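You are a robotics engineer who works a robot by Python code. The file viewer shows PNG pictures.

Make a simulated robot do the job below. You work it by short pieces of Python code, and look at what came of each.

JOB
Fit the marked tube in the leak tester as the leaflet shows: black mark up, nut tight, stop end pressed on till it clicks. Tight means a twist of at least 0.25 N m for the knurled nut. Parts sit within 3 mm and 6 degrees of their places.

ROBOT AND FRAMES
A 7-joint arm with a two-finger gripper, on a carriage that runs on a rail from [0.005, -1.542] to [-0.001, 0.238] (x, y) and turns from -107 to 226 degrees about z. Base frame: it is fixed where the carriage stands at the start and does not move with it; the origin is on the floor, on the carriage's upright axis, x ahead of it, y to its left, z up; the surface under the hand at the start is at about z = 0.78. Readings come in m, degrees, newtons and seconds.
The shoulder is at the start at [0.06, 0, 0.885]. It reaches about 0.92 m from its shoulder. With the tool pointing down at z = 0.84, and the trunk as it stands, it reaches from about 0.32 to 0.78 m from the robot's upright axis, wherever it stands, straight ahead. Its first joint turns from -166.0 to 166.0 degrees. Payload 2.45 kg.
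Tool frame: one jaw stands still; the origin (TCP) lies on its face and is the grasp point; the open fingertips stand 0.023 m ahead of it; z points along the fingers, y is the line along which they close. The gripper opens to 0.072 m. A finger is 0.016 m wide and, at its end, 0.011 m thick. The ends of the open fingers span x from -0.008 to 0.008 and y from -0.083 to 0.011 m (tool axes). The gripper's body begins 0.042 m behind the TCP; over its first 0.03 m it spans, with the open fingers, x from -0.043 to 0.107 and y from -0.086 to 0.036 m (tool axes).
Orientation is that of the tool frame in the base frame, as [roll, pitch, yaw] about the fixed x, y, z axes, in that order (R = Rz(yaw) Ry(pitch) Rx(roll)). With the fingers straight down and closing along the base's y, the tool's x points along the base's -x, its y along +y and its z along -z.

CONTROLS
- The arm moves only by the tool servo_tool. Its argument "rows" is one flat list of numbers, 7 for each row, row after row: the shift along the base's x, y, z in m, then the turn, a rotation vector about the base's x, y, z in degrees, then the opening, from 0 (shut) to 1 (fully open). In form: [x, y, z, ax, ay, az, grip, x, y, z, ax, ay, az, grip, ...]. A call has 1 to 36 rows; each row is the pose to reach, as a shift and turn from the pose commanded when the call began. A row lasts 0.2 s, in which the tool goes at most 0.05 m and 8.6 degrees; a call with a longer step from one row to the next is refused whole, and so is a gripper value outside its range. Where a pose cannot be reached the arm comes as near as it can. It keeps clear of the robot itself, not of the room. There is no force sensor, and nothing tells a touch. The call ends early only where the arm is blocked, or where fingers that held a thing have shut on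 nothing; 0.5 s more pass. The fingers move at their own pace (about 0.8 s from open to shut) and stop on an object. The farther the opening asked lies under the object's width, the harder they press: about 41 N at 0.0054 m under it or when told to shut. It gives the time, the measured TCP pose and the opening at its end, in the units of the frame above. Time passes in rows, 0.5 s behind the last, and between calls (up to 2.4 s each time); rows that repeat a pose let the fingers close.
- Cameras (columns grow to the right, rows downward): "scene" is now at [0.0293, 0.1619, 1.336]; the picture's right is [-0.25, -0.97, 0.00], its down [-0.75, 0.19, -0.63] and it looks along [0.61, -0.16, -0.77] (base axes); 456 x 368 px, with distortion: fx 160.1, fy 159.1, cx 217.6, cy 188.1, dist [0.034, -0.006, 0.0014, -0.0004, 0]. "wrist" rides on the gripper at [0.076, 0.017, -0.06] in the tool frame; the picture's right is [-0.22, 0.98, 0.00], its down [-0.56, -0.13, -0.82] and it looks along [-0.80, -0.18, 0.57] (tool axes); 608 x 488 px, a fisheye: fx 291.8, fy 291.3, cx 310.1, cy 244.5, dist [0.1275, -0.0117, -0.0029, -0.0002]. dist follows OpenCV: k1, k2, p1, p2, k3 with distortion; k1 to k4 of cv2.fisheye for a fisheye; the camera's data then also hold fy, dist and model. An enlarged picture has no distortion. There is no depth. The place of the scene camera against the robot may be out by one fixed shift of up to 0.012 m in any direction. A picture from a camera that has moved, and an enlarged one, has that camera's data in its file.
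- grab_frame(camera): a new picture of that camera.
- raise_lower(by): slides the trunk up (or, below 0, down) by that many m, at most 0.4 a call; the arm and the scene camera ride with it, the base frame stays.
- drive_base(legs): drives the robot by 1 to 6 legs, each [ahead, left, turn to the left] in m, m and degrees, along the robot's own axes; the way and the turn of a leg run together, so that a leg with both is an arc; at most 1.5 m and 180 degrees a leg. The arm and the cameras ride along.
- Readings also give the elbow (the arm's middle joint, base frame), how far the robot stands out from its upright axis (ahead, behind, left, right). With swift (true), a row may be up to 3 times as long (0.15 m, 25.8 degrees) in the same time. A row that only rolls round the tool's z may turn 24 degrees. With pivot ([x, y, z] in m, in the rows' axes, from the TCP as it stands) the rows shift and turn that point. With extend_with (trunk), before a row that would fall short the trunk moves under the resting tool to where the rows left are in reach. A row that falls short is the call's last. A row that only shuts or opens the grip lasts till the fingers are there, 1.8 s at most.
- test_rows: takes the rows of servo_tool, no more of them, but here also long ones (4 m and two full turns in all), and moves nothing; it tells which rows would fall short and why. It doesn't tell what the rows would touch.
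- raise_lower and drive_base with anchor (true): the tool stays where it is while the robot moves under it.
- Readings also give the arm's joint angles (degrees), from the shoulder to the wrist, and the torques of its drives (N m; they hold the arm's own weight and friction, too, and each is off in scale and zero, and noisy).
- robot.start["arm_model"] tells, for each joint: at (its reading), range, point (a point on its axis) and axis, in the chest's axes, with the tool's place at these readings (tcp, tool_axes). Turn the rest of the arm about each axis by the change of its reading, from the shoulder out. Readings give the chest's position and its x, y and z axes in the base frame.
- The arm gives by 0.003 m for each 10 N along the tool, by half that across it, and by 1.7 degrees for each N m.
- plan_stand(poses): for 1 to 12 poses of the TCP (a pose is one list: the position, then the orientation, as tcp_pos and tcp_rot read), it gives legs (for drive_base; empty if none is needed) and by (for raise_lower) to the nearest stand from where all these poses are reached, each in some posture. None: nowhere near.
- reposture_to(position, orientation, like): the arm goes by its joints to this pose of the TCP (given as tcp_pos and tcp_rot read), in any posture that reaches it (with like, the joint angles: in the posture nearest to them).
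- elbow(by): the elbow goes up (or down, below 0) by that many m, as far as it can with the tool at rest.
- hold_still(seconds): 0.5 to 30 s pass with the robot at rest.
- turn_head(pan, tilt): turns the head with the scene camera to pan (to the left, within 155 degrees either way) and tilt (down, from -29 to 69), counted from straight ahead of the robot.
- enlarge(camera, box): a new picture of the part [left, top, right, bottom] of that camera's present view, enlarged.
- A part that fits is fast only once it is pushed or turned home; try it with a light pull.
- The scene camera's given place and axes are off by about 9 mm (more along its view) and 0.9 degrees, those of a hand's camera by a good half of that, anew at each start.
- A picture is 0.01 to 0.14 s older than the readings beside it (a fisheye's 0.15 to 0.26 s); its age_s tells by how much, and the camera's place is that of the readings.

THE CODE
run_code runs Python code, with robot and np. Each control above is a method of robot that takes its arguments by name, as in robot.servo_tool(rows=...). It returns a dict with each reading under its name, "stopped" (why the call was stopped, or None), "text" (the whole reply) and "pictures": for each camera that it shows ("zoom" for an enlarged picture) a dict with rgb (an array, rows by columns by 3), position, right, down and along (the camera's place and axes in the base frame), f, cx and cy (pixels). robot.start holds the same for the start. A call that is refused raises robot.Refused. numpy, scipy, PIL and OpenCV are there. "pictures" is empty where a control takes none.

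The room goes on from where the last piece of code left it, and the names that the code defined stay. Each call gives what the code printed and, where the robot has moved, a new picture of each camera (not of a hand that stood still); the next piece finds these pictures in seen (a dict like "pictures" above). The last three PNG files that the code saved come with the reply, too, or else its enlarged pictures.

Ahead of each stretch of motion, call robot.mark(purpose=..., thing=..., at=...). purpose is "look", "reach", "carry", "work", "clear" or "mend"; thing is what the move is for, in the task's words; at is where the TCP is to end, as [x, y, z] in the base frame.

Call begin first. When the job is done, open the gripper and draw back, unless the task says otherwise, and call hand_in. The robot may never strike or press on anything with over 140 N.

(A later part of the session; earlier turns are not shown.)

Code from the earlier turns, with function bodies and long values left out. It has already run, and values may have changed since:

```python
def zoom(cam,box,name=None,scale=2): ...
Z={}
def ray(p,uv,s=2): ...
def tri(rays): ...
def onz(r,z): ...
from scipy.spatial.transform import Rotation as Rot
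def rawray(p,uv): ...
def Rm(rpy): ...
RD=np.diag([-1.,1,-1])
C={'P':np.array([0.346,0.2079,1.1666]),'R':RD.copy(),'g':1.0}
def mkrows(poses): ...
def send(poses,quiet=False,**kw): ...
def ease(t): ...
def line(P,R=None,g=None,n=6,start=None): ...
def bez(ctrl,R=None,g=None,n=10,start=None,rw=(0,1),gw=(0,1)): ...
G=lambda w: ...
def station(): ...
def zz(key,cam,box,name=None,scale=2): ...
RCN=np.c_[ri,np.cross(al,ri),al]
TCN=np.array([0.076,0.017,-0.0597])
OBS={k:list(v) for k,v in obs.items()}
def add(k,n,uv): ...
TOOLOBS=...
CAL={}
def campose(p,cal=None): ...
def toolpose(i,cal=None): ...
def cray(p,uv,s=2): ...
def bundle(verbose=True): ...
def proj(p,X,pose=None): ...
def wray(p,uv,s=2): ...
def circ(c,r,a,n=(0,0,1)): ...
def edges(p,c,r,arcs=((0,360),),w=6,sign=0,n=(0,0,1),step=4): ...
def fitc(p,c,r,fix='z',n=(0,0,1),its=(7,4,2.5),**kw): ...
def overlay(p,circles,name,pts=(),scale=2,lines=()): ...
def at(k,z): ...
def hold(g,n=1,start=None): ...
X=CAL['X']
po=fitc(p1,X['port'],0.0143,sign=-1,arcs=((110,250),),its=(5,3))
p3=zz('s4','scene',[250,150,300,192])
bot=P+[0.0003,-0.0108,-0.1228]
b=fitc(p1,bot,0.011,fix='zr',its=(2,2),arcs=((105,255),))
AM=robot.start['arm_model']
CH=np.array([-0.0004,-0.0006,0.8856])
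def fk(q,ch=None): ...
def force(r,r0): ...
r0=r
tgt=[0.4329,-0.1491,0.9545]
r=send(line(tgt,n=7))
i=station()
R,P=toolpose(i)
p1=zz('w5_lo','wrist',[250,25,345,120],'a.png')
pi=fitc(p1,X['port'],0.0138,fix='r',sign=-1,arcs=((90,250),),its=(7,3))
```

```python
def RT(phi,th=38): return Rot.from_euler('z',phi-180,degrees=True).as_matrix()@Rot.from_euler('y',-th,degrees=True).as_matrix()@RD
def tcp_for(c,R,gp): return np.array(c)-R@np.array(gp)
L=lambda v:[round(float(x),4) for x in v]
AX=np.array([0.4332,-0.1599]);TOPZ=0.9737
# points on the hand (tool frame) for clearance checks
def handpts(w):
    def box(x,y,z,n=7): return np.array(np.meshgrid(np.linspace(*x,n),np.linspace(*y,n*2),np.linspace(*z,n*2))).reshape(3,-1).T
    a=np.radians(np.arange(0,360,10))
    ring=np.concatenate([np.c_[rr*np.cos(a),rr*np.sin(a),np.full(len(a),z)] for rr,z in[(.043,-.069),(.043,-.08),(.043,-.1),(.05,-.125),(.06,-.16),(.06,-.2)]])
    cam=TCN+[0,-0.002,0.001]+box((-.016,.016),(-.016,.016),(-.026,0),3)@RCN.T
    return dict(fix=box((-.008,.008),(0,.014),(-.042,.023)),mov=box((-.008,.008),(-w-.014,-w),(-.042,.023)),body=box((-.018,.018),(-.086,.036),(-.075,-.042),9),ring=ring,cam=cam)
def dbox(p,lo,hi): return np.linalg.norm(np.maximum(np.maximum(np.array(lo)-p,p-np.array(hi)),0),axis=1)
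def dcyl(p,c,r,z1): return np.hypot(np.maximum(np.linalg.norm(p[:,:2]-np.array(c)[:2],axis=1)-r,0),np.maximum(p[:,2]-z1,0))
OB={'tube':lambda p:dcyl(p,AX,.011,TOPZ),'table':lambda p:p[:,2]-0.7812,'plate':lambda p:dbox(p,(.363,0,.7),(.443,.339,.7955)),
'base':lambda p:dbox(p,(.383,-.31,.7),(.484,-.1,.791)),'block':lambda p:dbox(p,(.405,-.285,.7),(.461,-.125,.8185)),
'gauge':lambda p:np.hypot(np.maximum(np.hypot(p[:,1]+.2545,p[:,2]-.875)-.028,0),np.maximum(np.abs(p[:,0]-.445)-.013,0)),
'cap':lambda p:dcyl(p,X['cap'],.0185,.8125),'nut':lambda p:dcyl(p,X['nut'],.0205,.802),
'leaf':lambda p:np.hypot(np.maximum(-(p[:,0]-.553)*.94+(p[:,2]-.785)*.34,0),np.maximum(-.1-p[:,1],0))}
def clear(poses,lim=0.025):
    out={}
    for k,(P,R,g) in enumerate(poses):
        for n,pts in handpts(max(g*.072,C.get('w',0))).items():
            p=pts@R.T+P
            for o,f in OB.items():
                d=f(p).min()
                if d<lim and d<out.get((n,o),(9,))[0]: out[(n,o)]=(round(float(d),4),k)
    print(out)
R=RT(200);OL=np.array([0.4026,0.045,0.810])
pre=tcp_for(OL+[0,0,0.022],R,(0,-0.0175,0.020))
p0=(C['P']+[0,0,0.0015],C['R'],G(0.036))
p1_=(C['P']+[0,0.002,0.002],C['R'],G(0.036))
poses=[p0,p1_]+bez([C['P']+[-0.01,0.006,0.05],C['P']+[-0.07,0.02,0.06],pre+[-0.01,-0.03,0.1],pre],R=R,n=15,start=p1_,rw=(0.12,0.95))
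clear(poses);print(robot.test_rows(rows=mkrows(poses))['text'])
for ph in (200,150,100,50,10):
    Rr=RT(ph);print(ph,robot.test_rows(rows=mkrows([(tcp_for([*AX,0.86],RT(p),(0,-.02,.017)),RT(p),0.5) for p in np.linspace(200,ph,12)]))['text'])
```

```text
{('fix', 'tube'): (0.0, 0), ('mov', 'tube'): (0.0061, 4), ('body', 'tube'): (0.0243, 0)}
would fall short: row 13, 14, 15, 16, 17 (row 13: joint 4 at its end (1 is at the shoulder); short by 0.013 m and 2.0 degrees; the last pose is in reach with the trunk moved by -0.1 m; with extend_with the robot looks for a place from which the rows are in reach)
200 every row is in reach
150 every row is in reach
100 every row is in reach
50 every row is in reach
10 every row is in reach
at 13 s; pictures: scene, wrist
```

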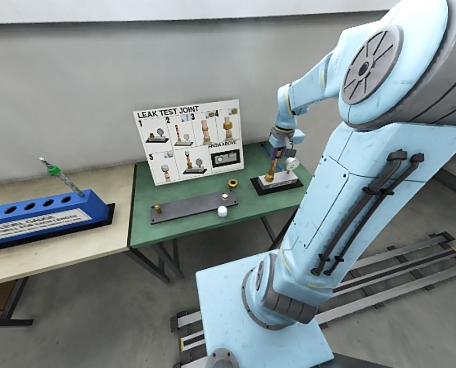

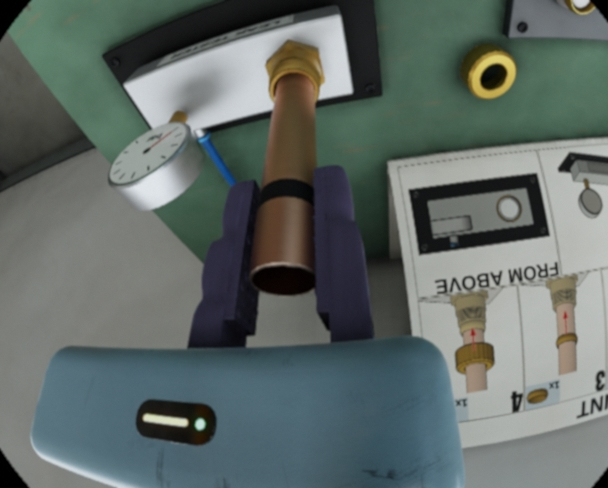

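```python
for ph in (235,245,255,130):
    R=RT(ph)
    pre=tcp_for(OL+[0,0,0.022],R,(0,-0.0175,0.020))
    poses=[p0,p1_]+bez([C['P']+[-0.005,0.004,0.055],C['P']+[-0.04,0.02,0.075],pre+[0,-0.02,0.12],pre],R=R,n=18,start=p1_,rw=(0.12,1))
    gr=tcp_for(OL,R,(0,-0.0135,0.020))
    print(ph);clear(poses+[(gr,R,0.5)]);print(robot.test_rows(rows=mkrows(poses+[(gr,R,0.5)]))['text'])
for ph in (200,210,220):
    R=RT(ph);ps=[(tcp_for([0.4695,-0.0119,z],R,(0,-.02,.017)),R,0.7) for z in (0.9,0.7947)];clear(ps)
    print(ph,robot.test_rows(rows=mkrows(ps))['text'])
```

```text
235
{('fix', 'tube'): (0.0, 0), ('mov', 'tube'): (0.0012, 6), ('body', 'tube'): (0.0243, 0), ('fix', 'cap'): (0.0202, 20), ('fix', 'table'): (0.0215, 20), ('fix', 'plate'): (0.0072, 20), ('mov', 'table'): (0.0215, 20), ('mov', 'plate'): (0.0072, 20), ('cam', 'table'): (0.025, 20)}
would fall short: row 18, 19, 20, 21 (row 18: joint 4 at its end (1 is at the shoulder); short by 0.01 m and 2.0 degrees; the last pose is in reach with the trunk moved by -0.05 m; with extend_with the robot looks for a place from which the rows are in reach)
245
{('fix', 'tube'): (0.0, 0), ('mov', 'tube'): (0.001, 6), ('body', 'tube'): (0.0243, 0), ('fix', 'cap'): (0.0214, 20), ('fix', 'table'): (0.0215, 20), ('fix', 'plate'): (0.0072, 20), ('mov', 'table'): (0.0215, 20), ('mov', 'plate'): (0.0072, 20), ('cam', 'table'): (0.025, 20)}
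every row is in reach
255
{('fix', 'tube'): (0.0, 0), ('mov', 'tube'): (0.0007, 6), ('body', 'tube'): (0.0243, 0), ('fix', 'cap'): (0.0206, 20), ('fix', 'table'): (0.0215, 20), ('fix', 'plate'): (0.0072, 20), ('mov', 'table'): (0.0215, 20), ('mov', 'plate'): (0.0072, 20), ('cam', 'table'): (0.025, 20)}
every row is in reach
130
{('fix', 'tube'): (0.0, 0), ('mov', 'tube'): (0.0013, 5), ('body', 'tube'): (0.0243, 0), ('fix', 'table'): (0.0215, 20), ('fix', 'plate'): (0.0072, 20), ('mov', 'table'): (0.0215, 20), ('mov', 'plate'): (0.0072, 20), ('mov', 'cap'): (0.0237, 20), ('cam', 'table'): (0.025, 20), ('cam', 'plate'): (0.0151, 20)}
every row is in reach
{('fix', 'table'): (0.0038, 1), ('fix', 'plate'): (0.004, 1), ('fix', 'nut'): (0.0, 1), ('mov', 'table'): (0.0038, 1), ('mov', 'nut'): (0.0099, 1), ('cam', 'table'): (0.0073, 1), ('cam', 'plate'): (0.008, 1)}
200 every row is in reach
{('fix', 'table'): (0.0038, 1), ('fix', 'plate'): (0.0014, 1), ('fix', 'nut'): (0.0, 1), ('mov', 'table'): (0.0038, 1), ('mov', 'nut'): (0.0099, 1), ('cam', 'table'): (0.0073, 1), ('cam', 'plate'): (0.0198, 1)}
210 every row is in reach
{('fix', 'table'): (0.0038, 1), ('fix', 'plate'): (0.0, 1), ('fix', 'nut'): (0.0, 1), ('mov', 'table'): (0.0038, 1), ('mov', 'nut'): (0.0099, 1), ('cam', 'table'): (0.0073, 1)}
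220 every row is in reach
at 13 s; pictures: scene, wrist
```

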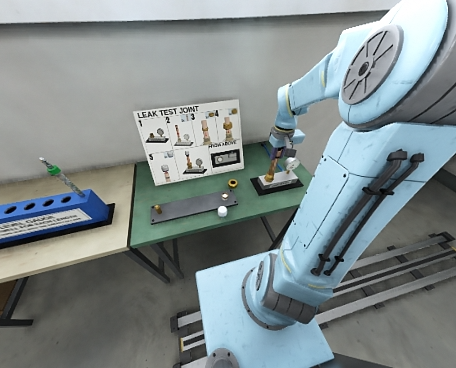

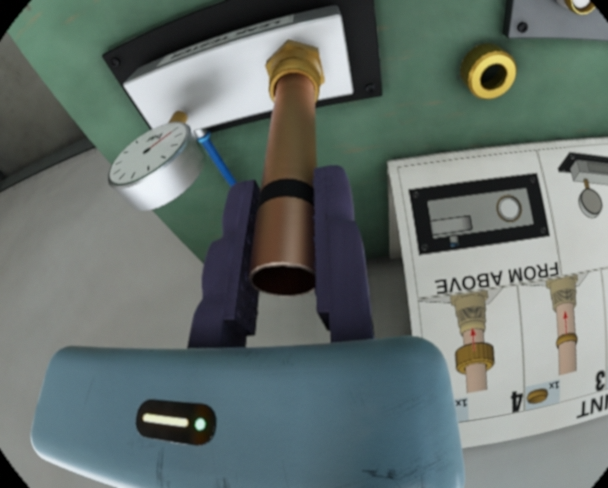

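```python
R=RT(252)
pre=tcp_for(OL+[0,0,0.022],R,(0,-0.0175,0.020))
p0=(C['P']+[0,0,0.0015],C['R'],G(0.038));p1_=(C['P']+[0,0.0025,0.003],C['R'],G(0.038))
poses=bez([C['P']+[-0.005,0.004,0.04],C['P']+[-0.02,0.004,0.075],C['P']+[-0.04,0.04,0.085],pre+[0,-0.01,0.14],pre],R=R,n=19,start=p1_,rw=(0.17,1))
clear(poses);t=robot.test_rows(rows=mkrows(poses))['text'];print(t)
if t.startswith('every'):
    robot.mark(purpose='clear',thing='marked tube',at=L(p1_[0]))
    send([p0],quiet=True)
    robot.mark(purpose='reach',thing='olive (brass ring)',at=L(pre))
    r=send([p1_]+poses)
    i=station()
    p1=zz('w6','wrist',[190,60,370,230]);p3=zz('s6','scene',[200,170,255,215]);p4=zz('s6t','scene',[250,135,310,190])
    overlay(p1,[(X['olive'],.0124),(X['olive']-[0,0,.009],.0124)],'a.png');overlay(p3,[(X['olive'],.0124)],'b.png');overlay(p4,[([*AX,TOPZ],.011)],'c.png')
```

```text
{('fix', 'tube'): (0.0024, 0), ('mov', 'tube'): (0.0093, 3), ('fix', 'cap'): (0.0225, 18)}
every row is in reach
t 18.2 stopped None cmd [0.38215 0.0387  0.84776] err mm [ 0.3  0.8 -0.4] rot err [-0.05 -0.15 -0.12] grip 0.0379
  q [28.5, 13.7, 17.3, 143.1, 52.5, 44.3, -152.1] tau [0.63, -7.61, 0.97, -3.86, 0.28, 0.33, -0.15] chest [-0.0004, -0.0006, 0.8858]
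at 18 s; pictures: scene, wrist, a.png, b.png, c.png
```

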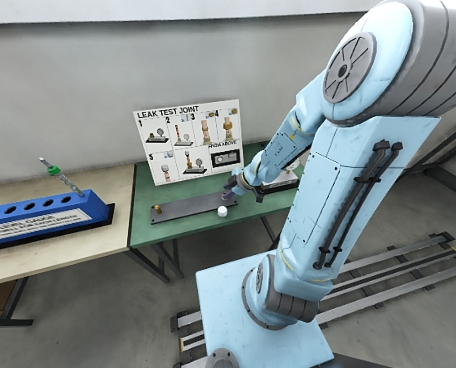

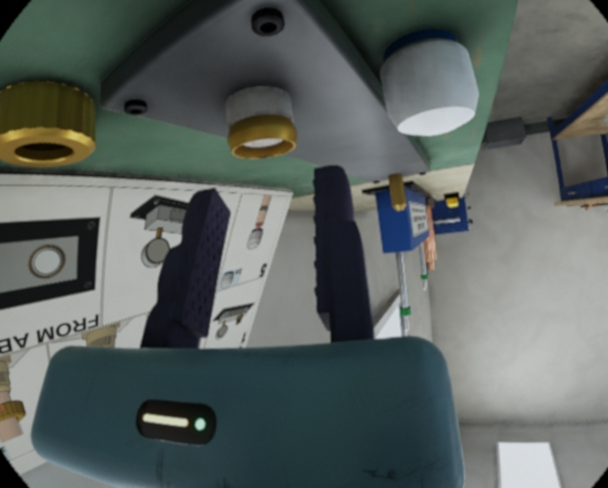

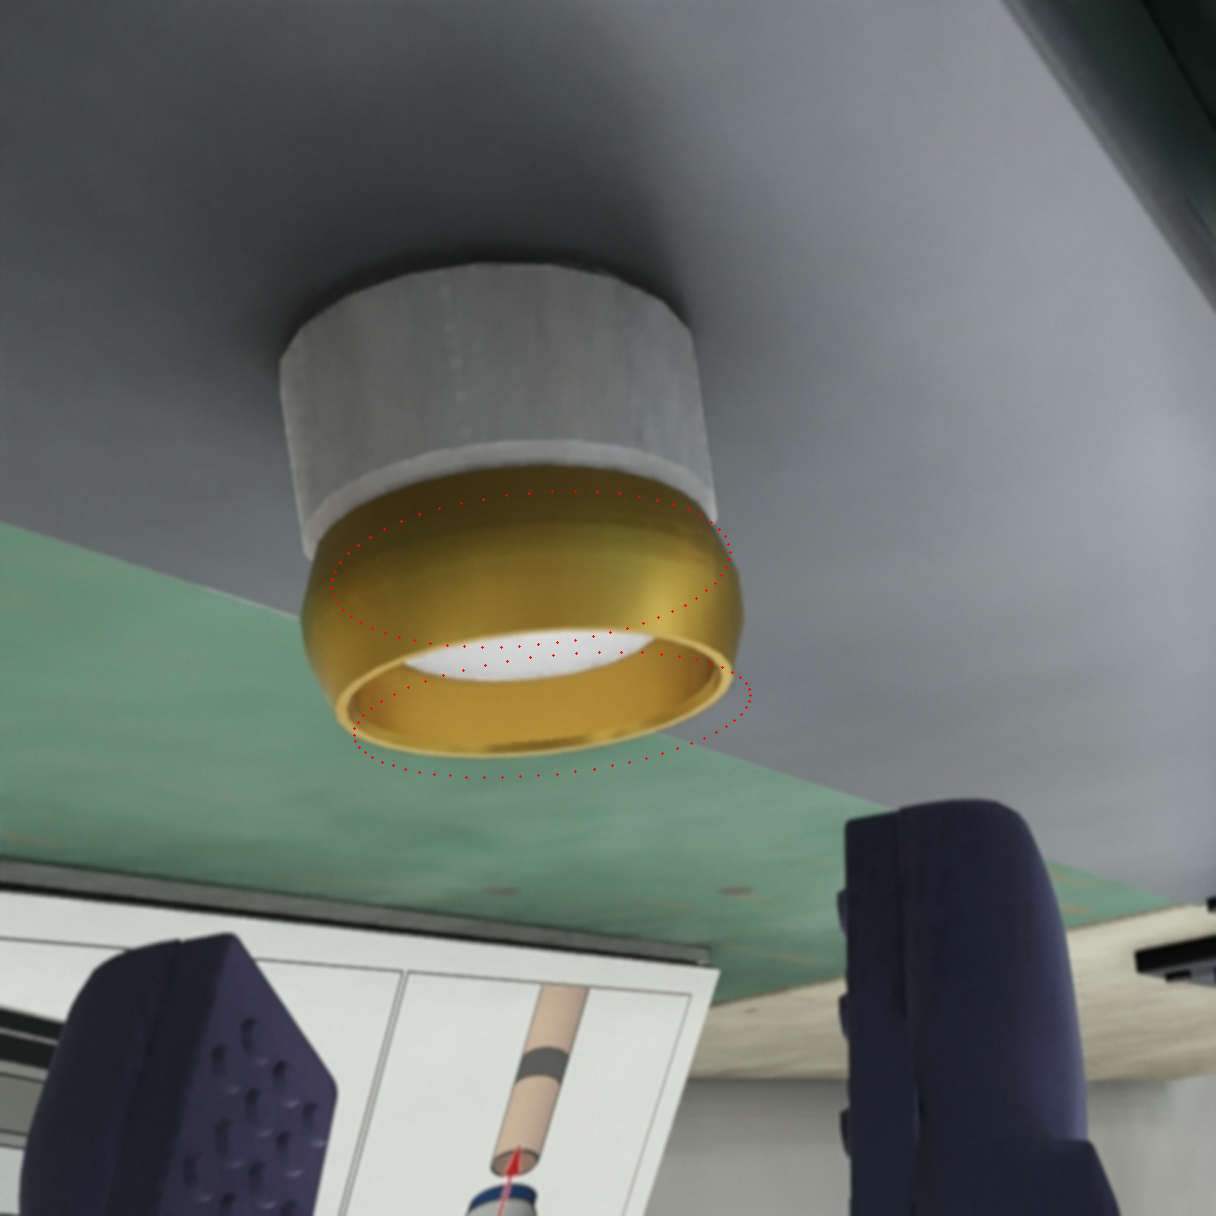

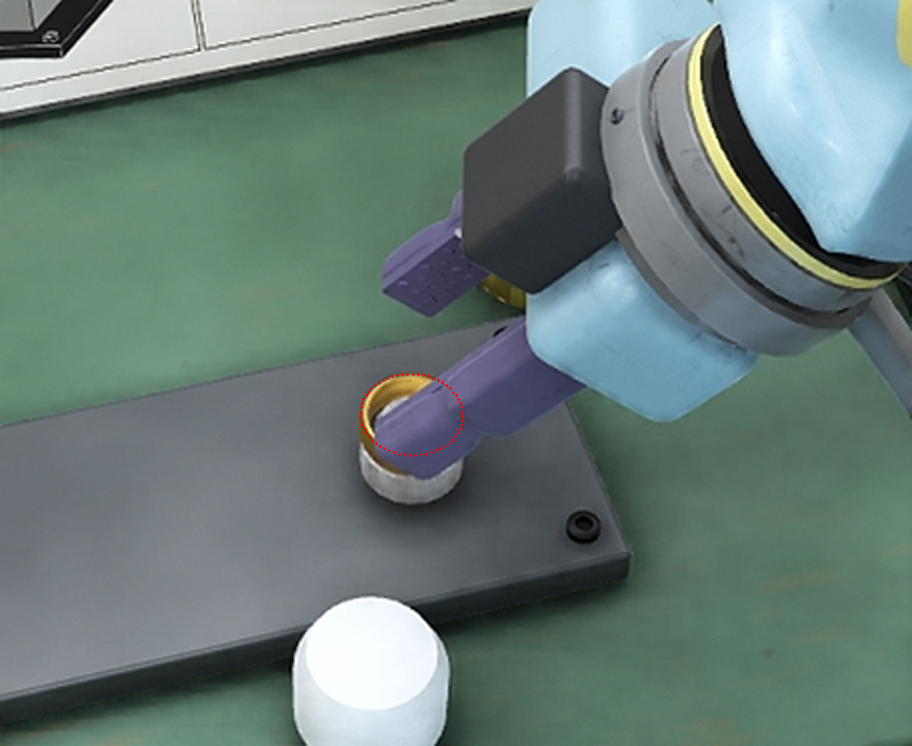

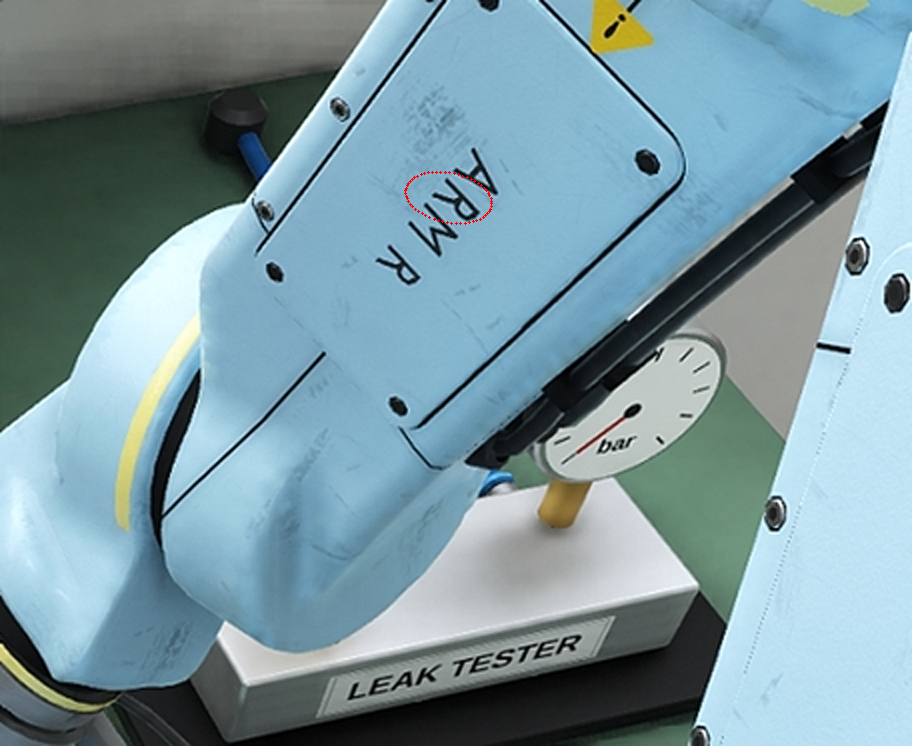

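```python
pa=zz('w6a','wrist',[0,0,300,190],'a.png');pb=zz('w6b','wrist',[350,10,500,160],'b.png')
p3=zz('s6h','scene',[218,162,268,204],'c.png',3)
R,P=toolpose(6)
def tl(p,uv,ax,val,s=2):
    R,P=toolpose(p['st']);o,d=wray(p,uv,s);o=R.T@(o-P);d=R.T@d;return o+d*(val-o[ax])/d[ax]
for uv in [(466,150),(570,68),(575,170),(462,253)]: print(uv,tl(Z['s6'],uv,0,-0.042))
for uv in [(620,230),(527,292)]: print(uv,tl(Z['s6'],uv,0,-0.02))
for uv in [(383,290),(432,316)]: print('mov tip',uv,tl(Z['s6'],uv,1,-0.0385))
for uv in [(530,335),(665,420),(757,360)]: print('body',uv,tl(Z['s6'],uv,1,0.03))
print(fitc(Z['w6'],X['olive']+[0.001,0,-0.0012],.0123,fix='r',its=(3,2))[:3])
```

```text
(466, 150) [-0.042   -0.01476 -0.04839]
(570, 68) [-0.042   -0.01468 -0.08134]
(575, 170) [-0.042    0.01456 -0.0824 ]
(462, 253) [-0.042    0.01396 -0.0478 ]
(620, 230) [-0.02     0.01078 -0.07195]
(527, 292) [-0.02     0.00938 -0.04317]
mov tip (383, 290) [-0.00865 -0.0385   0.02219]
mov tip (432, 316) [ 0.00658 -0.0385   0.02193]
body (530, 335) [-0.02676  0.03    -0.05176]
body (665, 420) [ 0.01357  0.03    -0.04927]
body (757, 360) [ 0.01341  0.03    -0.07655]
(array([0.40342, 0.04503, 0.81289]), 0.0123, 0.05279832096839743)
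at 18 s; pictures: a.png, b.png, c.png
```

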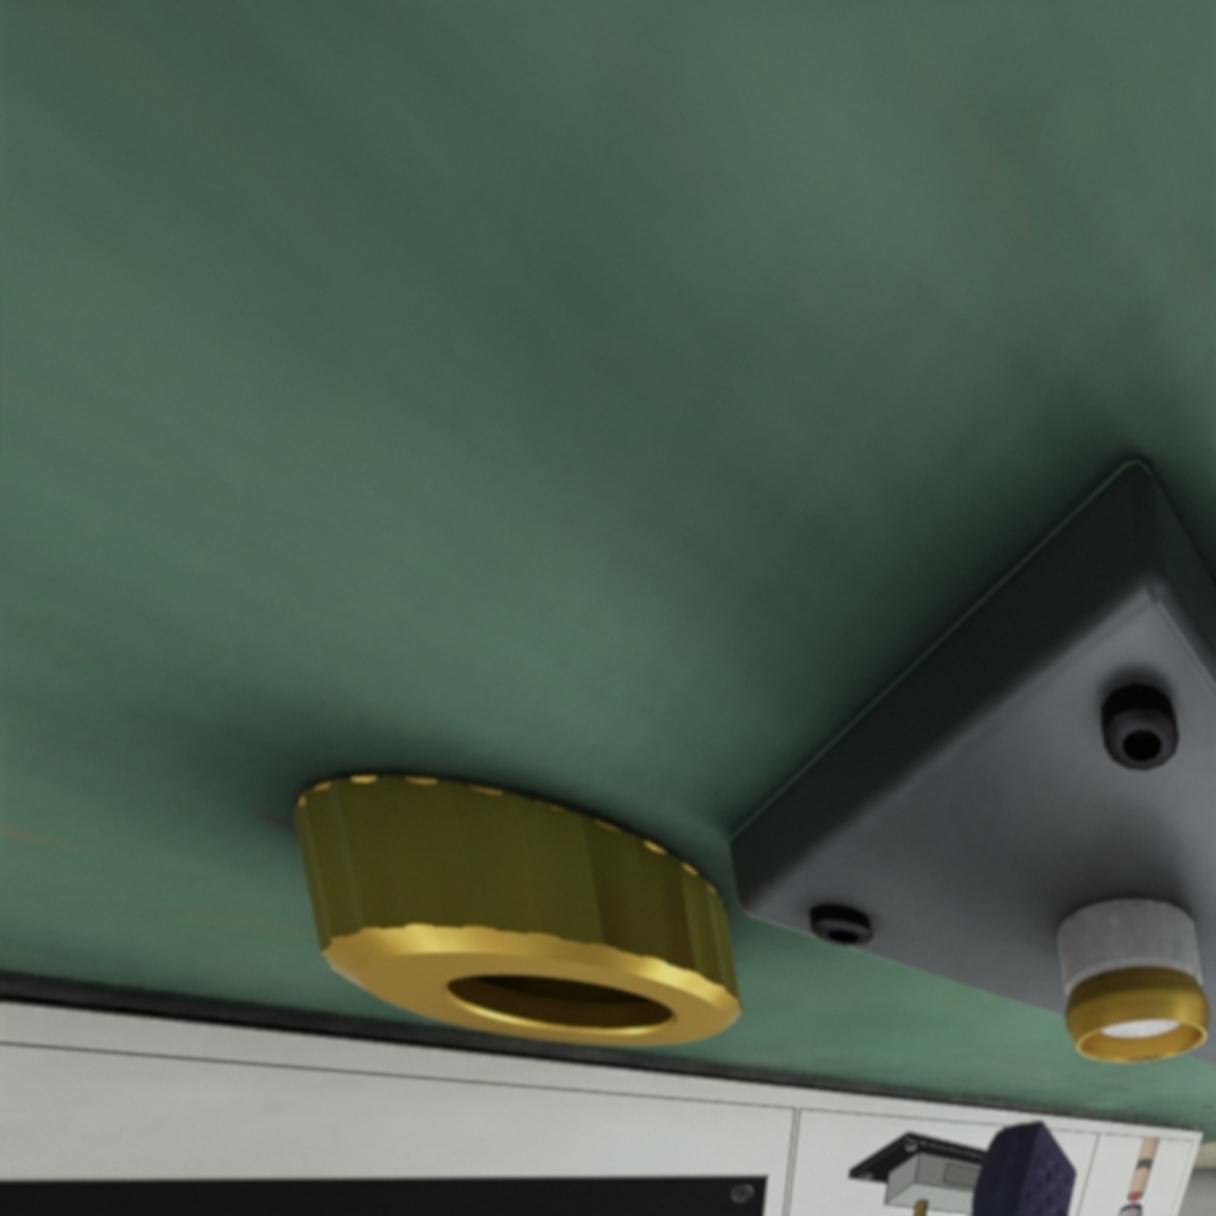

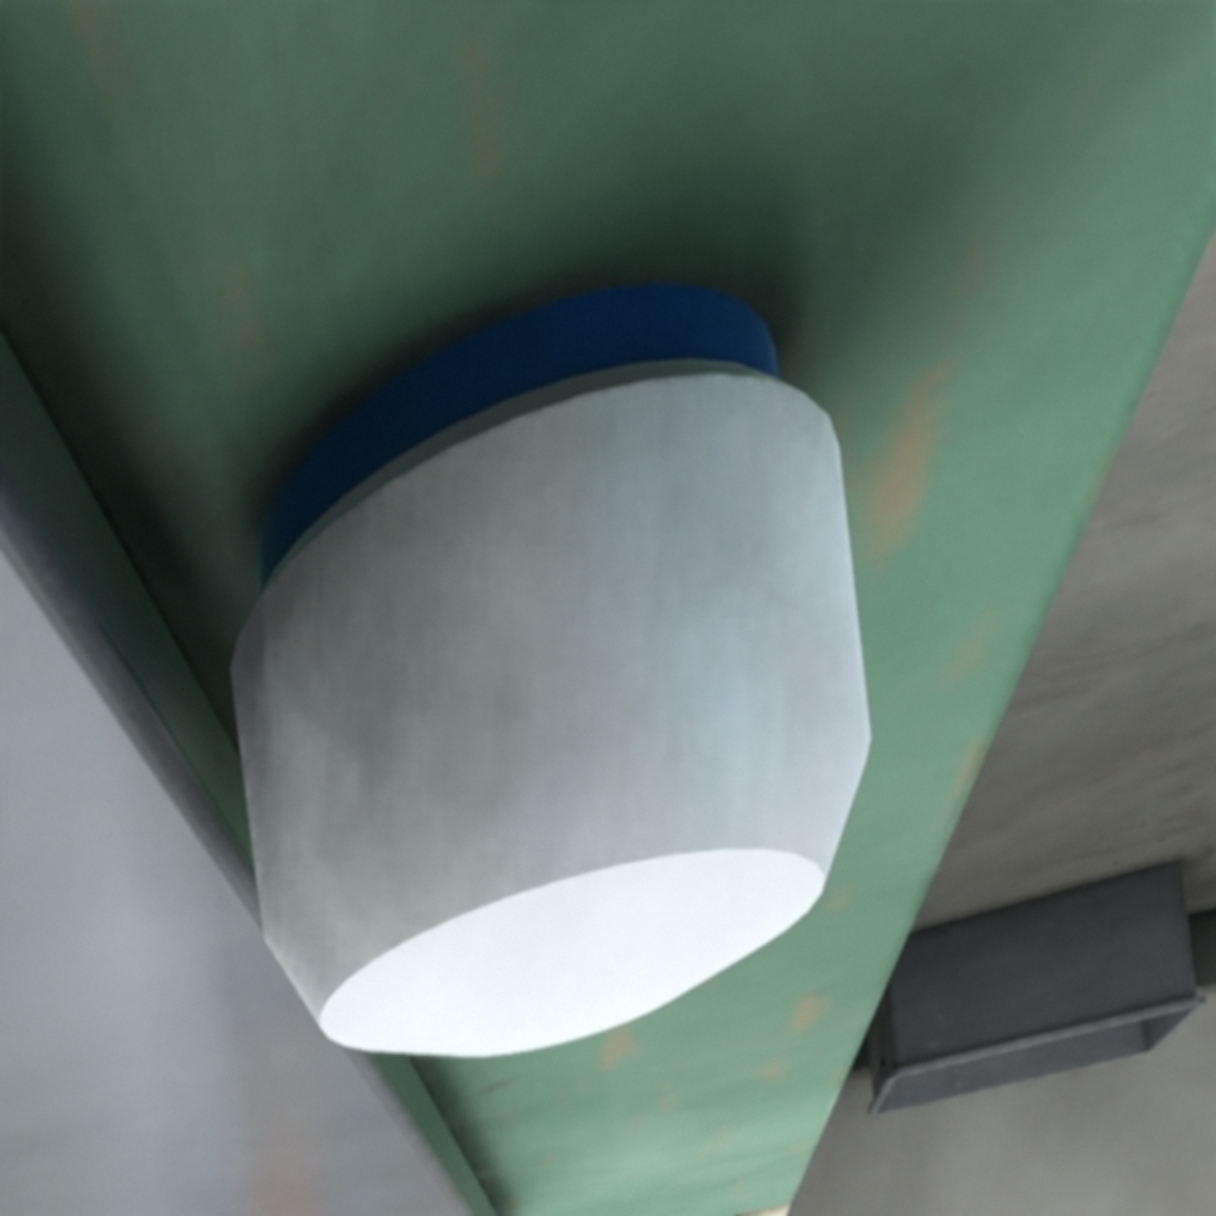

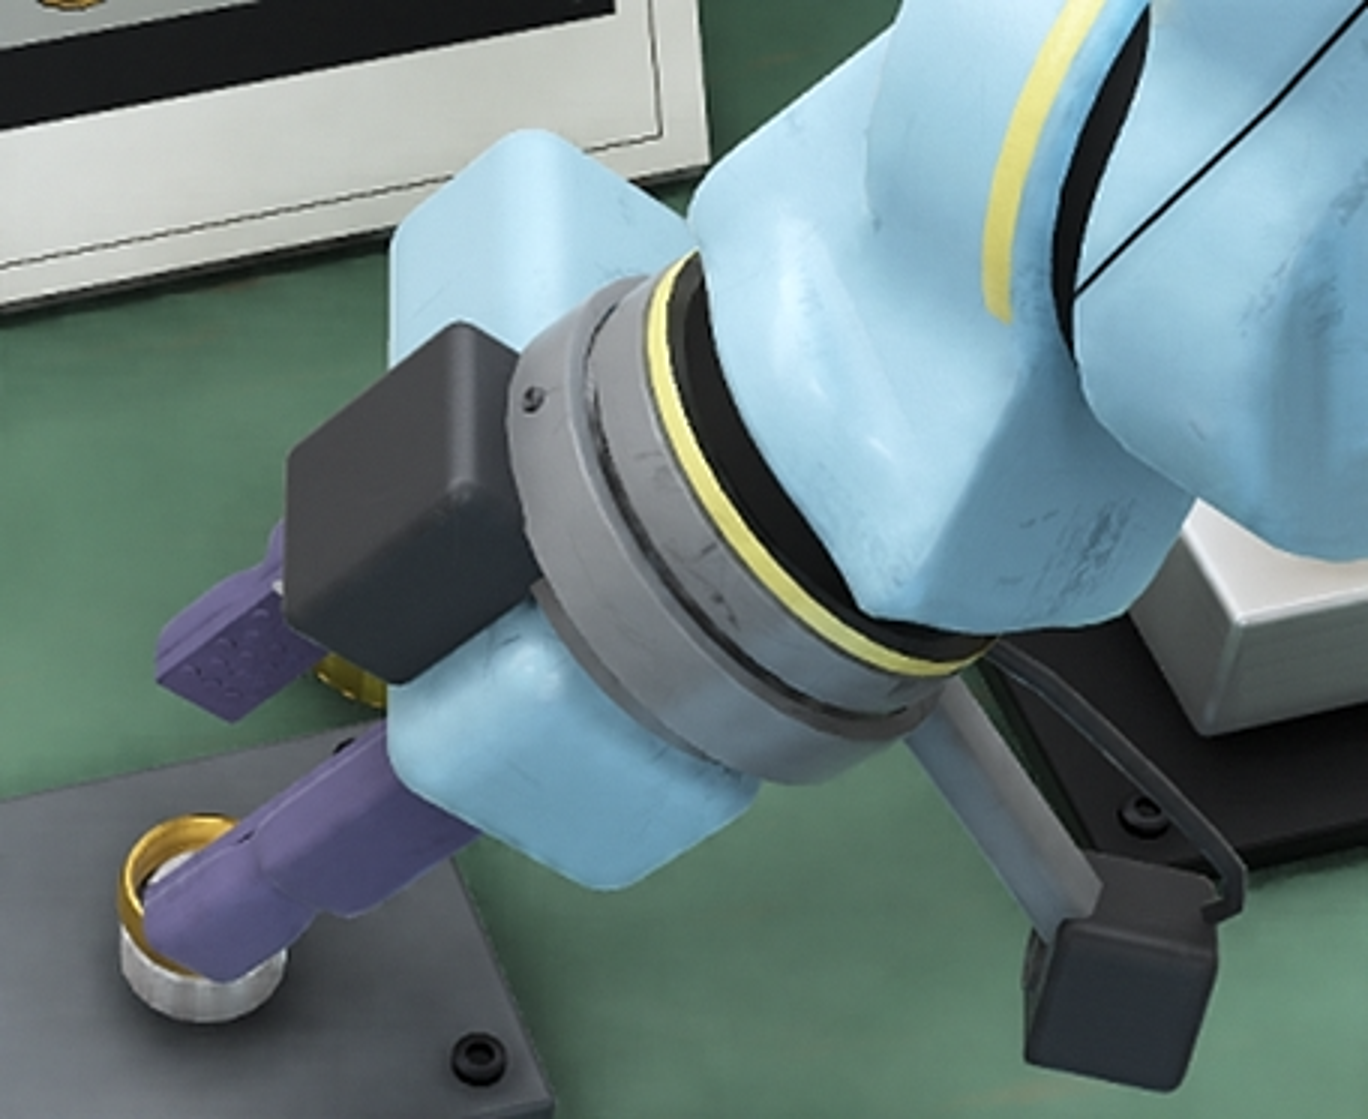

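```python
def addc(k,key,c):
    uv=(proj(Z[key],c)[0]+0.5)*2-0.5;OBS[k]=[o for o in OBS.get(k,[]) if o[0]!=key]+[(key,tuple(uv))]
oc=fitc(Z['w6'],X['olive']+[0.001,0,-0.0012],.0123,fix='r',its=(3,2));addc('olive','w6',oc[0])
cc=fitc(Z['w6b'],X['cap']+[0.001,0,-0.0012],.0149,fix='r',sign=-1,its=(15,6,3));print(cc[:3]);addc('cap','w6b',cc[0])
for key in ('w_parts','w1_parts'):
    addc('cap',key,fitc(Z[key],X['cap'],.015,sign=-1,its=(4,3))[0]);addc('olive',key,fitc(Z[key],X['olive'],.0124,sign=-1,its=(3,2))[0])
addc('port','w3_lo',np.array([0.4336,-0.15982,0.8544]))
add('scrFR','w6a',(1142,744));add('scrBR','w6a',(842,934));add('nut','w6a',(567,1005));add('leafBL','w6',(720,969));add('spot1','w6',(500,891))
add('spot3','w6',(877,873)) if False else None
TOOLOBS+=[('w6',(845,822),(0.008,0.0004,0.023))]
bundle();X=CAL['X']
def tray(p,uv,s=2):
    R,P=toolpose(p['st']);o,d=wray(p,uv,s);return R.T@(o-P),R.T@d
for a,b in [((152,362),(1212,925)),((148,598),(1183,1085)),((385,408),(1210,880))]:
    print('cam',tri([tray(Z['s_hand2'],a),tray(Z['s6h'],b,3)]))
def boxlines(c,Rb,lo,hi):
    import itertools
    cs=[np.array(v) for v in itertools.product(*zip(lo,hi))]
    return [(c+Rb@a,c+Rb@b) for i,a in enumerate(cs) for b in cs[i+1:] if (a!=b).sum()==1]
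def toolov(p,ls,name,scale=3):
    R,P=toolpose(p['st']);overlay(p,[],name,lines=[(P+R@a,P+R@b) for a,b in ls],scale=scale)
ls=boxlines(TCN,RCN,(-.0135,-.0135,-.028),(.0135,.0135,-.002))+boxlines(np.zeros(3),np.eye(3),(-.043,-.015,-.082),(-.018,.015,-.046))
toolov(Z['s6h'],ls,'a.png');toolov(Z['s_hand2'],ls,'b.png');toolov(Z['s2'],ls,'c.png',2)
```

```text
(array([0.34132, 0.07061, 0.81177]), 0.0149, 0.06499644929617351)
tubetop [0.40161 0.30309 0.93226] [0.22 0.04 0.01]
scrFL [0.37233 0.32798 0.7949 ] [0.37 0.16 0.07]
corFL [0.36305 0.33703 0.79158] [0.27 0.12]
scrFR [0.3733  0.00934 0.79501] [0.21 0.28 0.15 0.01]
scrBR [0.43298 0.00932 0.79486] [0.35 0.14 0.21 0.21 0.01]
corFR [0.36409 0.00069 0.79158] [0.43 0.16 0.15]
corBR [0.44216 0.00022 0.7916 ] [0.57 0.34 0.27 0.05]
olive [0.40291 0.04406 0.81343] [0.22 0.04 0.28 0.29]
nut [ 0.46991 -0.01267  0.80082] [0.44 0.59 0.2  0.16 0.05]
cap [0.34182 0.07182 0.81141] [0.69 0.02 0.13 0.13]
port [ 0.43392 -0.16032  0.85403] [0.36 0.31 0.01]
tsBL [ 0.47355 -0.11038  0.79018] [0.16 0.16 0.26 0.08]
tsFL [ 0.39383 -0.11073  0.79021] [0.24 0.31 0.13 0.09]
tsFR [ 0.3943  -0.30038  0.79018] [0.5  0.15 0.08]
blkFL [ 0.4067  -0.12604  0.81733] [0.03 0.23 0.1  0.02]
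blkBL [ 0.46031 -0.12605  0.81732] [0.12 0.5  0.22 0.07]
blkFR [ 0.4073  -0.28385  0.8173 ] [0.53 0.1  0.05]
gauge [ 0.43511 -0.25464  0.87452] [0.16 0.26 0.02]
scrBL [0.432   0.32839 0.79493] [0.11 0.36 0.07]
corBL [0.44125 0.33755 0.79159] [0.04 0.31]
spot1 [0.53672 0.21589 0.7809 ] [0.18 0.21 0.04 0.68 0.13]
spot2 [ 0.33547 -0.02626  0.78083] [0.17 0.03 0.19]
spot3 [0.48346 0.27247 0.78086] [0.07 0.16]
leafBL [0.55324 0.32037 0.78632] [0.21 0.56 0.08]
leafBR [ 0.55745 -0.09897  0.78522] [0.14 0.64]
tool (0.008, 0.0004, 0.023) [-0.15432 -0.11171 -0.0273 ]
tool (0.008, -0.0451, 0.023) [-0.10442 -0.05391 -0.05092]
tool (-0.008, -0.0451, 0.023) [0.56817 0.53383 0.23773]
tool (0.008, -0.0724, 0.023) [-0.08816 -0.07134 -0.06409]
tool (0.008, 0.0004, 0.023) [-0.04745 -0.10079 -0.026  ]
wrist rot [-0.27399 -0.0467   0.17202] t [-0.00102 -0.0033   0.00188] scene [ 0.30399 -0.45528 -0.41563] [ 0.00428  0.00529 -0.01088]
0 [ 0.18507  0.04131 -0.30759] [ 0.07506  0.01912 -0.00123]
1 [-0.02144 -0.05032  0.03519] [-0.15814 -0.01296  0.0223 ]
2 [-0.11831  0.42277 -1.32228] [ 0.05374  0.04871 -0.02073]
3 [ 0.5247  -0.27376  0.14194] [ 0.00066 -0.07428 -0.05097]
6 [0.11589 0.18521 0.0939 ] [ 0.0032  -0.06292 -0.07038]
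cam (array([ 0.08648,  0.02531, -0.08977]), [np.float64(0.002527688346092794), np.float64(0.0025276883460928225)])
cam (array([ 0.10001,  0.0335 , -0.07214]), [np.float64(0.000433699883992812), np.float64(0.0004336998839928137)])
cam (array([ 0.09534,  0.00672, -0.08487]), [np.float64(0.00044238860167086845), np.float64(0.0004423886016708776)])
at 18 s; pictures: a.png, b.png, c.png
```

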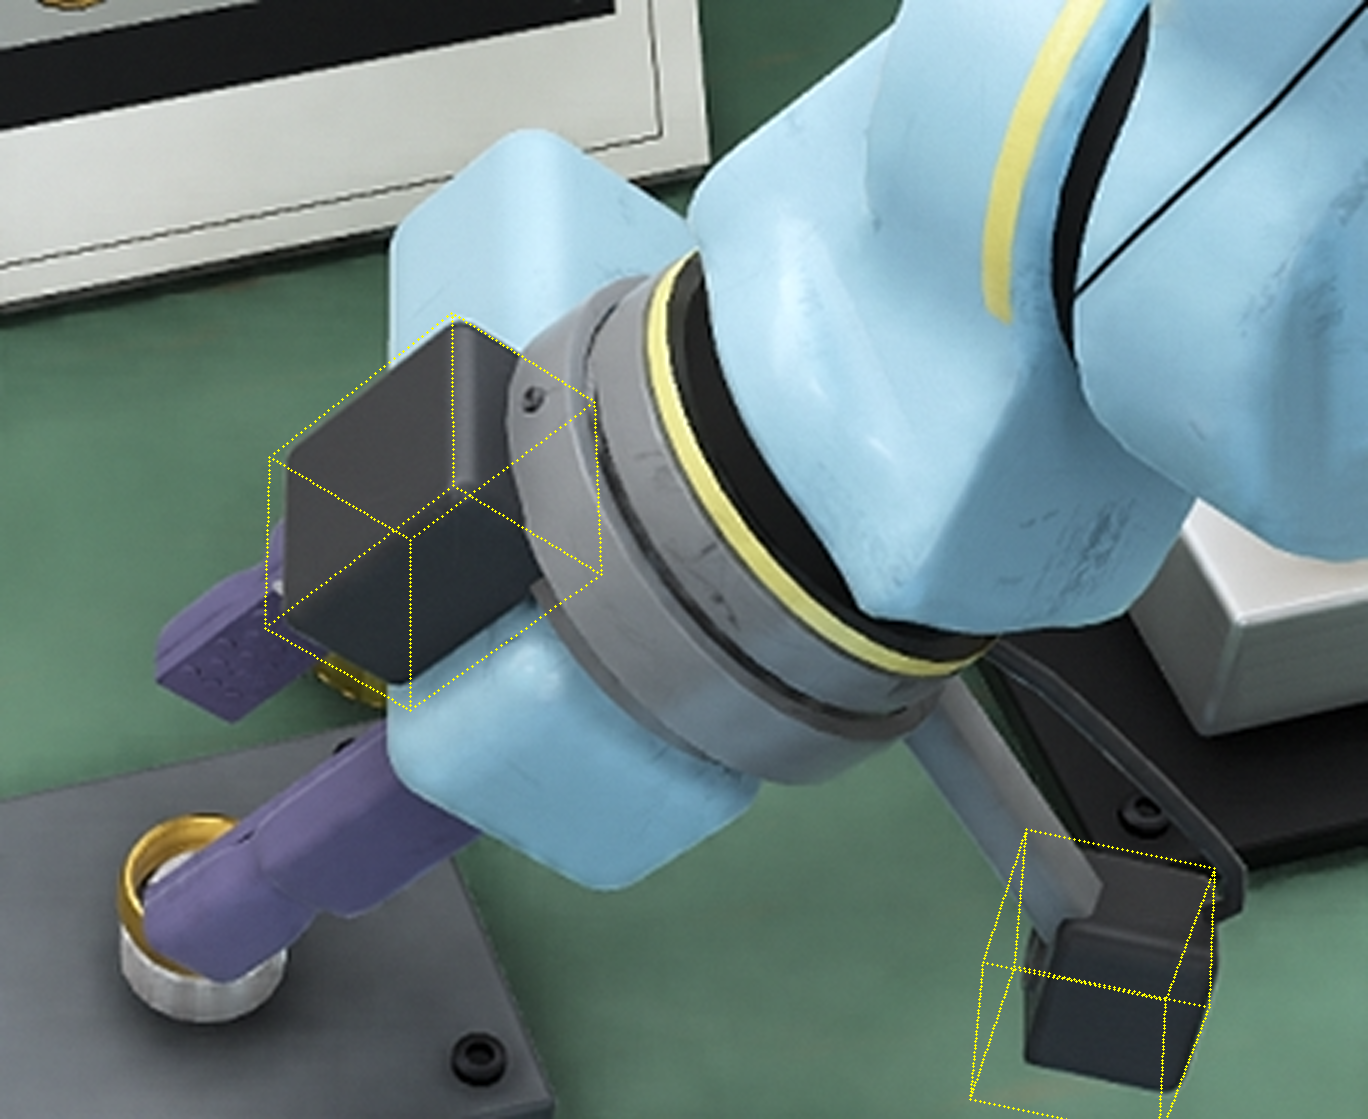

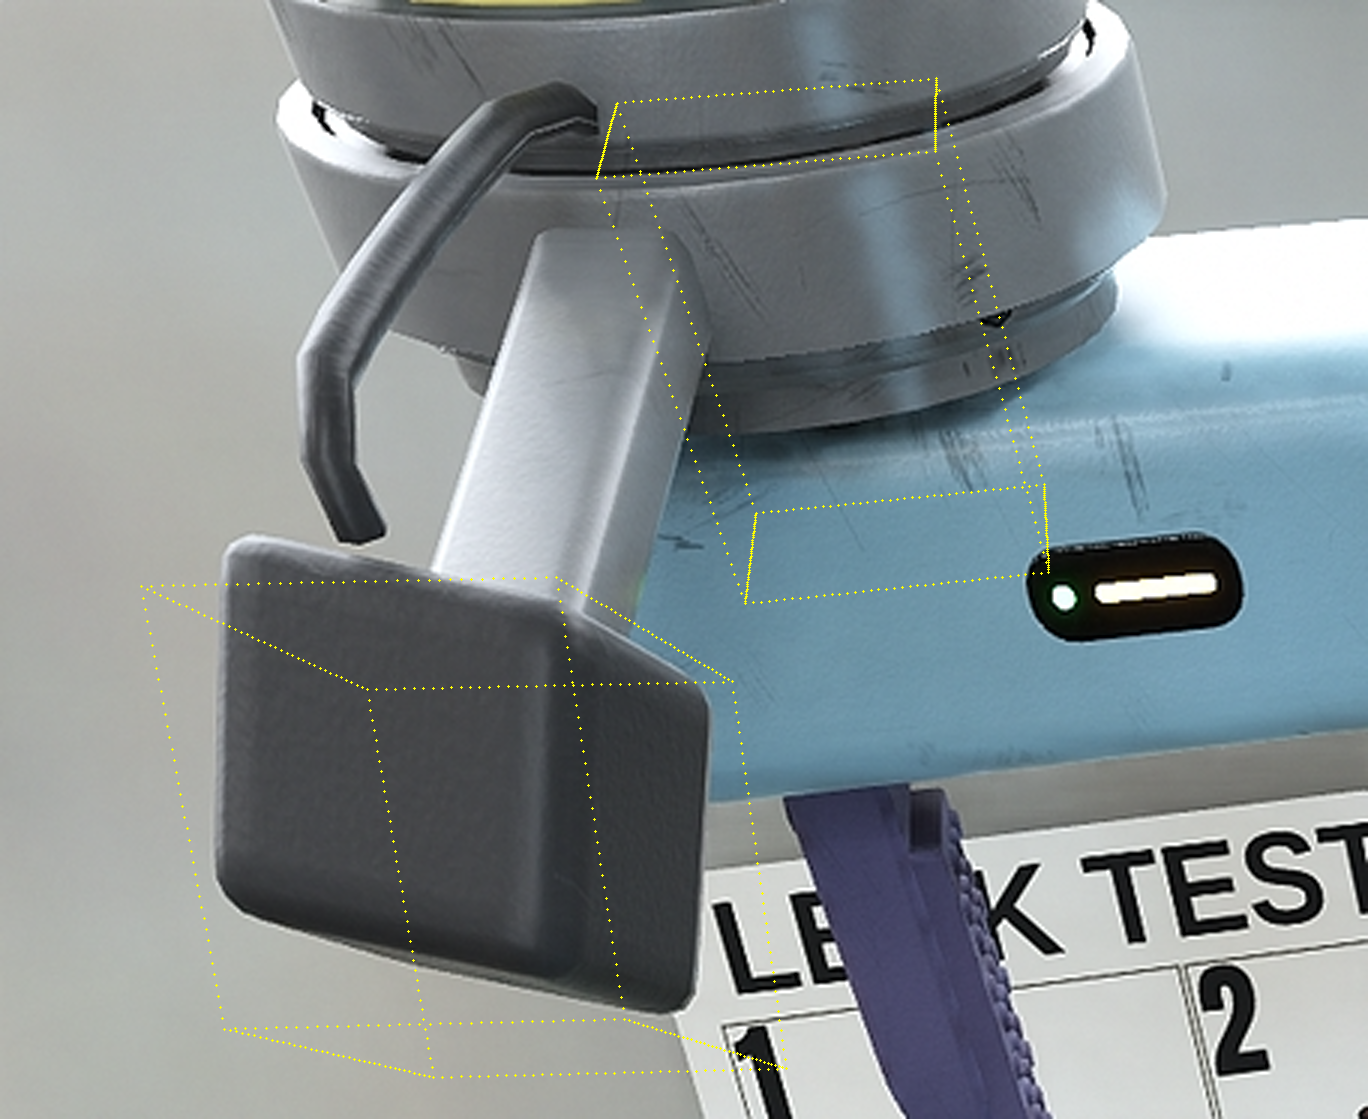

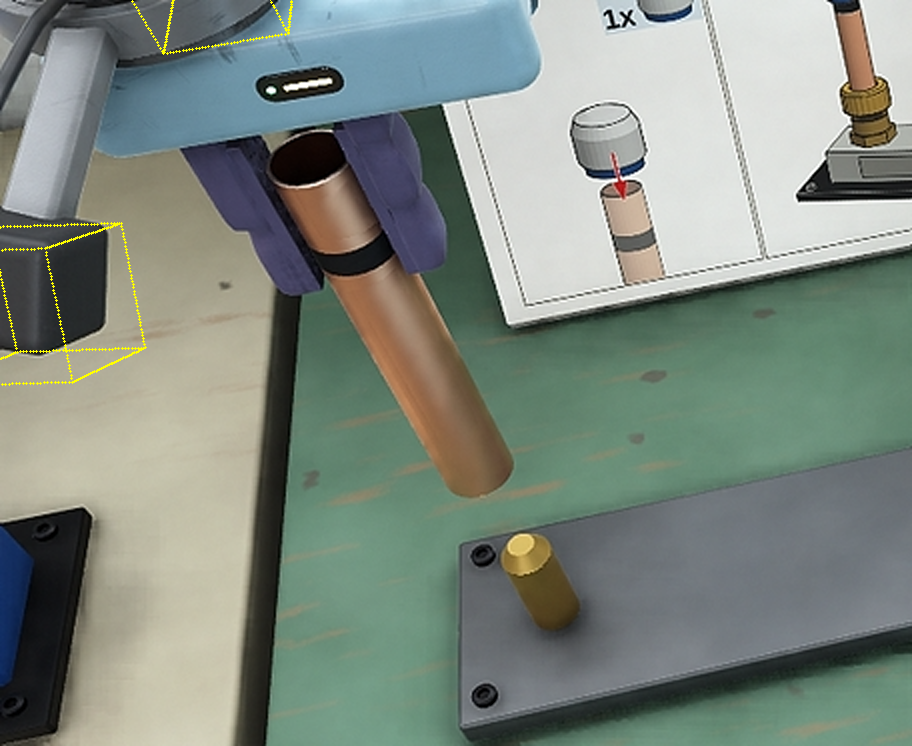

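```python
_hp=handpts
def handpts(w):
    d=_hp(w)
    def box(x,y,z,n=7): return np.array(np.meshgrid(np.linspace(*x,n),np.linspace(*y,n*2),np.linspace(*z,n*2))).reshape(3,-1).T
    d['cam']=TCN+box((-.0125,.0125),(-.0115,.0115),(-.031,-0.003),3)@RCN.T
    d['box']=box((-.043,-.018),(-.015,.015),(-.082,-.047))
    return d
AX=np.array([0.4335,-0.1602]);TOPZ=0.9735
OL=np.array([0.4030,0.0443,0.8092])
R=RT(256,45)
gr=tcp_for(OL,R,(0,-0.0137,0.020))
poses=bez([tcp_for(OL+[0,0,0.008],R,(0,-0.018,0.020)),tcp_for(OL,R,(0,-0.0175,0.020)),gr],R=R,g=G(0.035),n=6,rw=(0,0.7))
clear(poses);t=robot.test_rows(rows=mkrows(poses+[(gr+[0,0,0.03],R,0.5)]))['text'];print(t)
if t.startswith('every'):
    robot.mark(purpose='reach',thing='olive (brass ring)',at=L(gr))
    r=send(poses+hold(G(0.035),1,poses[-1])+hold(G(0.0225),1,poses[-1]))
    i=station()
    p1=zz('w7','wrist',[200,100,360,250],'a.png');p3=zz('s7','scene',[205,172,265,222],'b.png')
```

```text
{('fix', 'cap'): (0.0171, 3), ('fix', 'plate'): (0.0059, 5), ('mov', 'plate'): (0.0059, 5), ('cam', 'table'): (0.0125, 5), ('fix', 'table'): (0.0202, 5), ('mov', 'table'): (0.0202, 5)}
every row is in reach
t 20.4 stopped None cmd [0.38629 0.03389 0.82334] err mm [ 1.8  2.8 -0.2] rot err [ 0.11  0.04 -0.23] grip 0.0256
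  q [34.4, 22.0, 20.8, 142.5, 55.9, 47.4, -165.8] tau [0.86, -8.74, 1.8, -3.1, 0.17, 0.66, -0.15] chest [-0.0004, -0.0006, 0.8855]
at 20 s; pictures: scene, wrist, a.png, b.png
```

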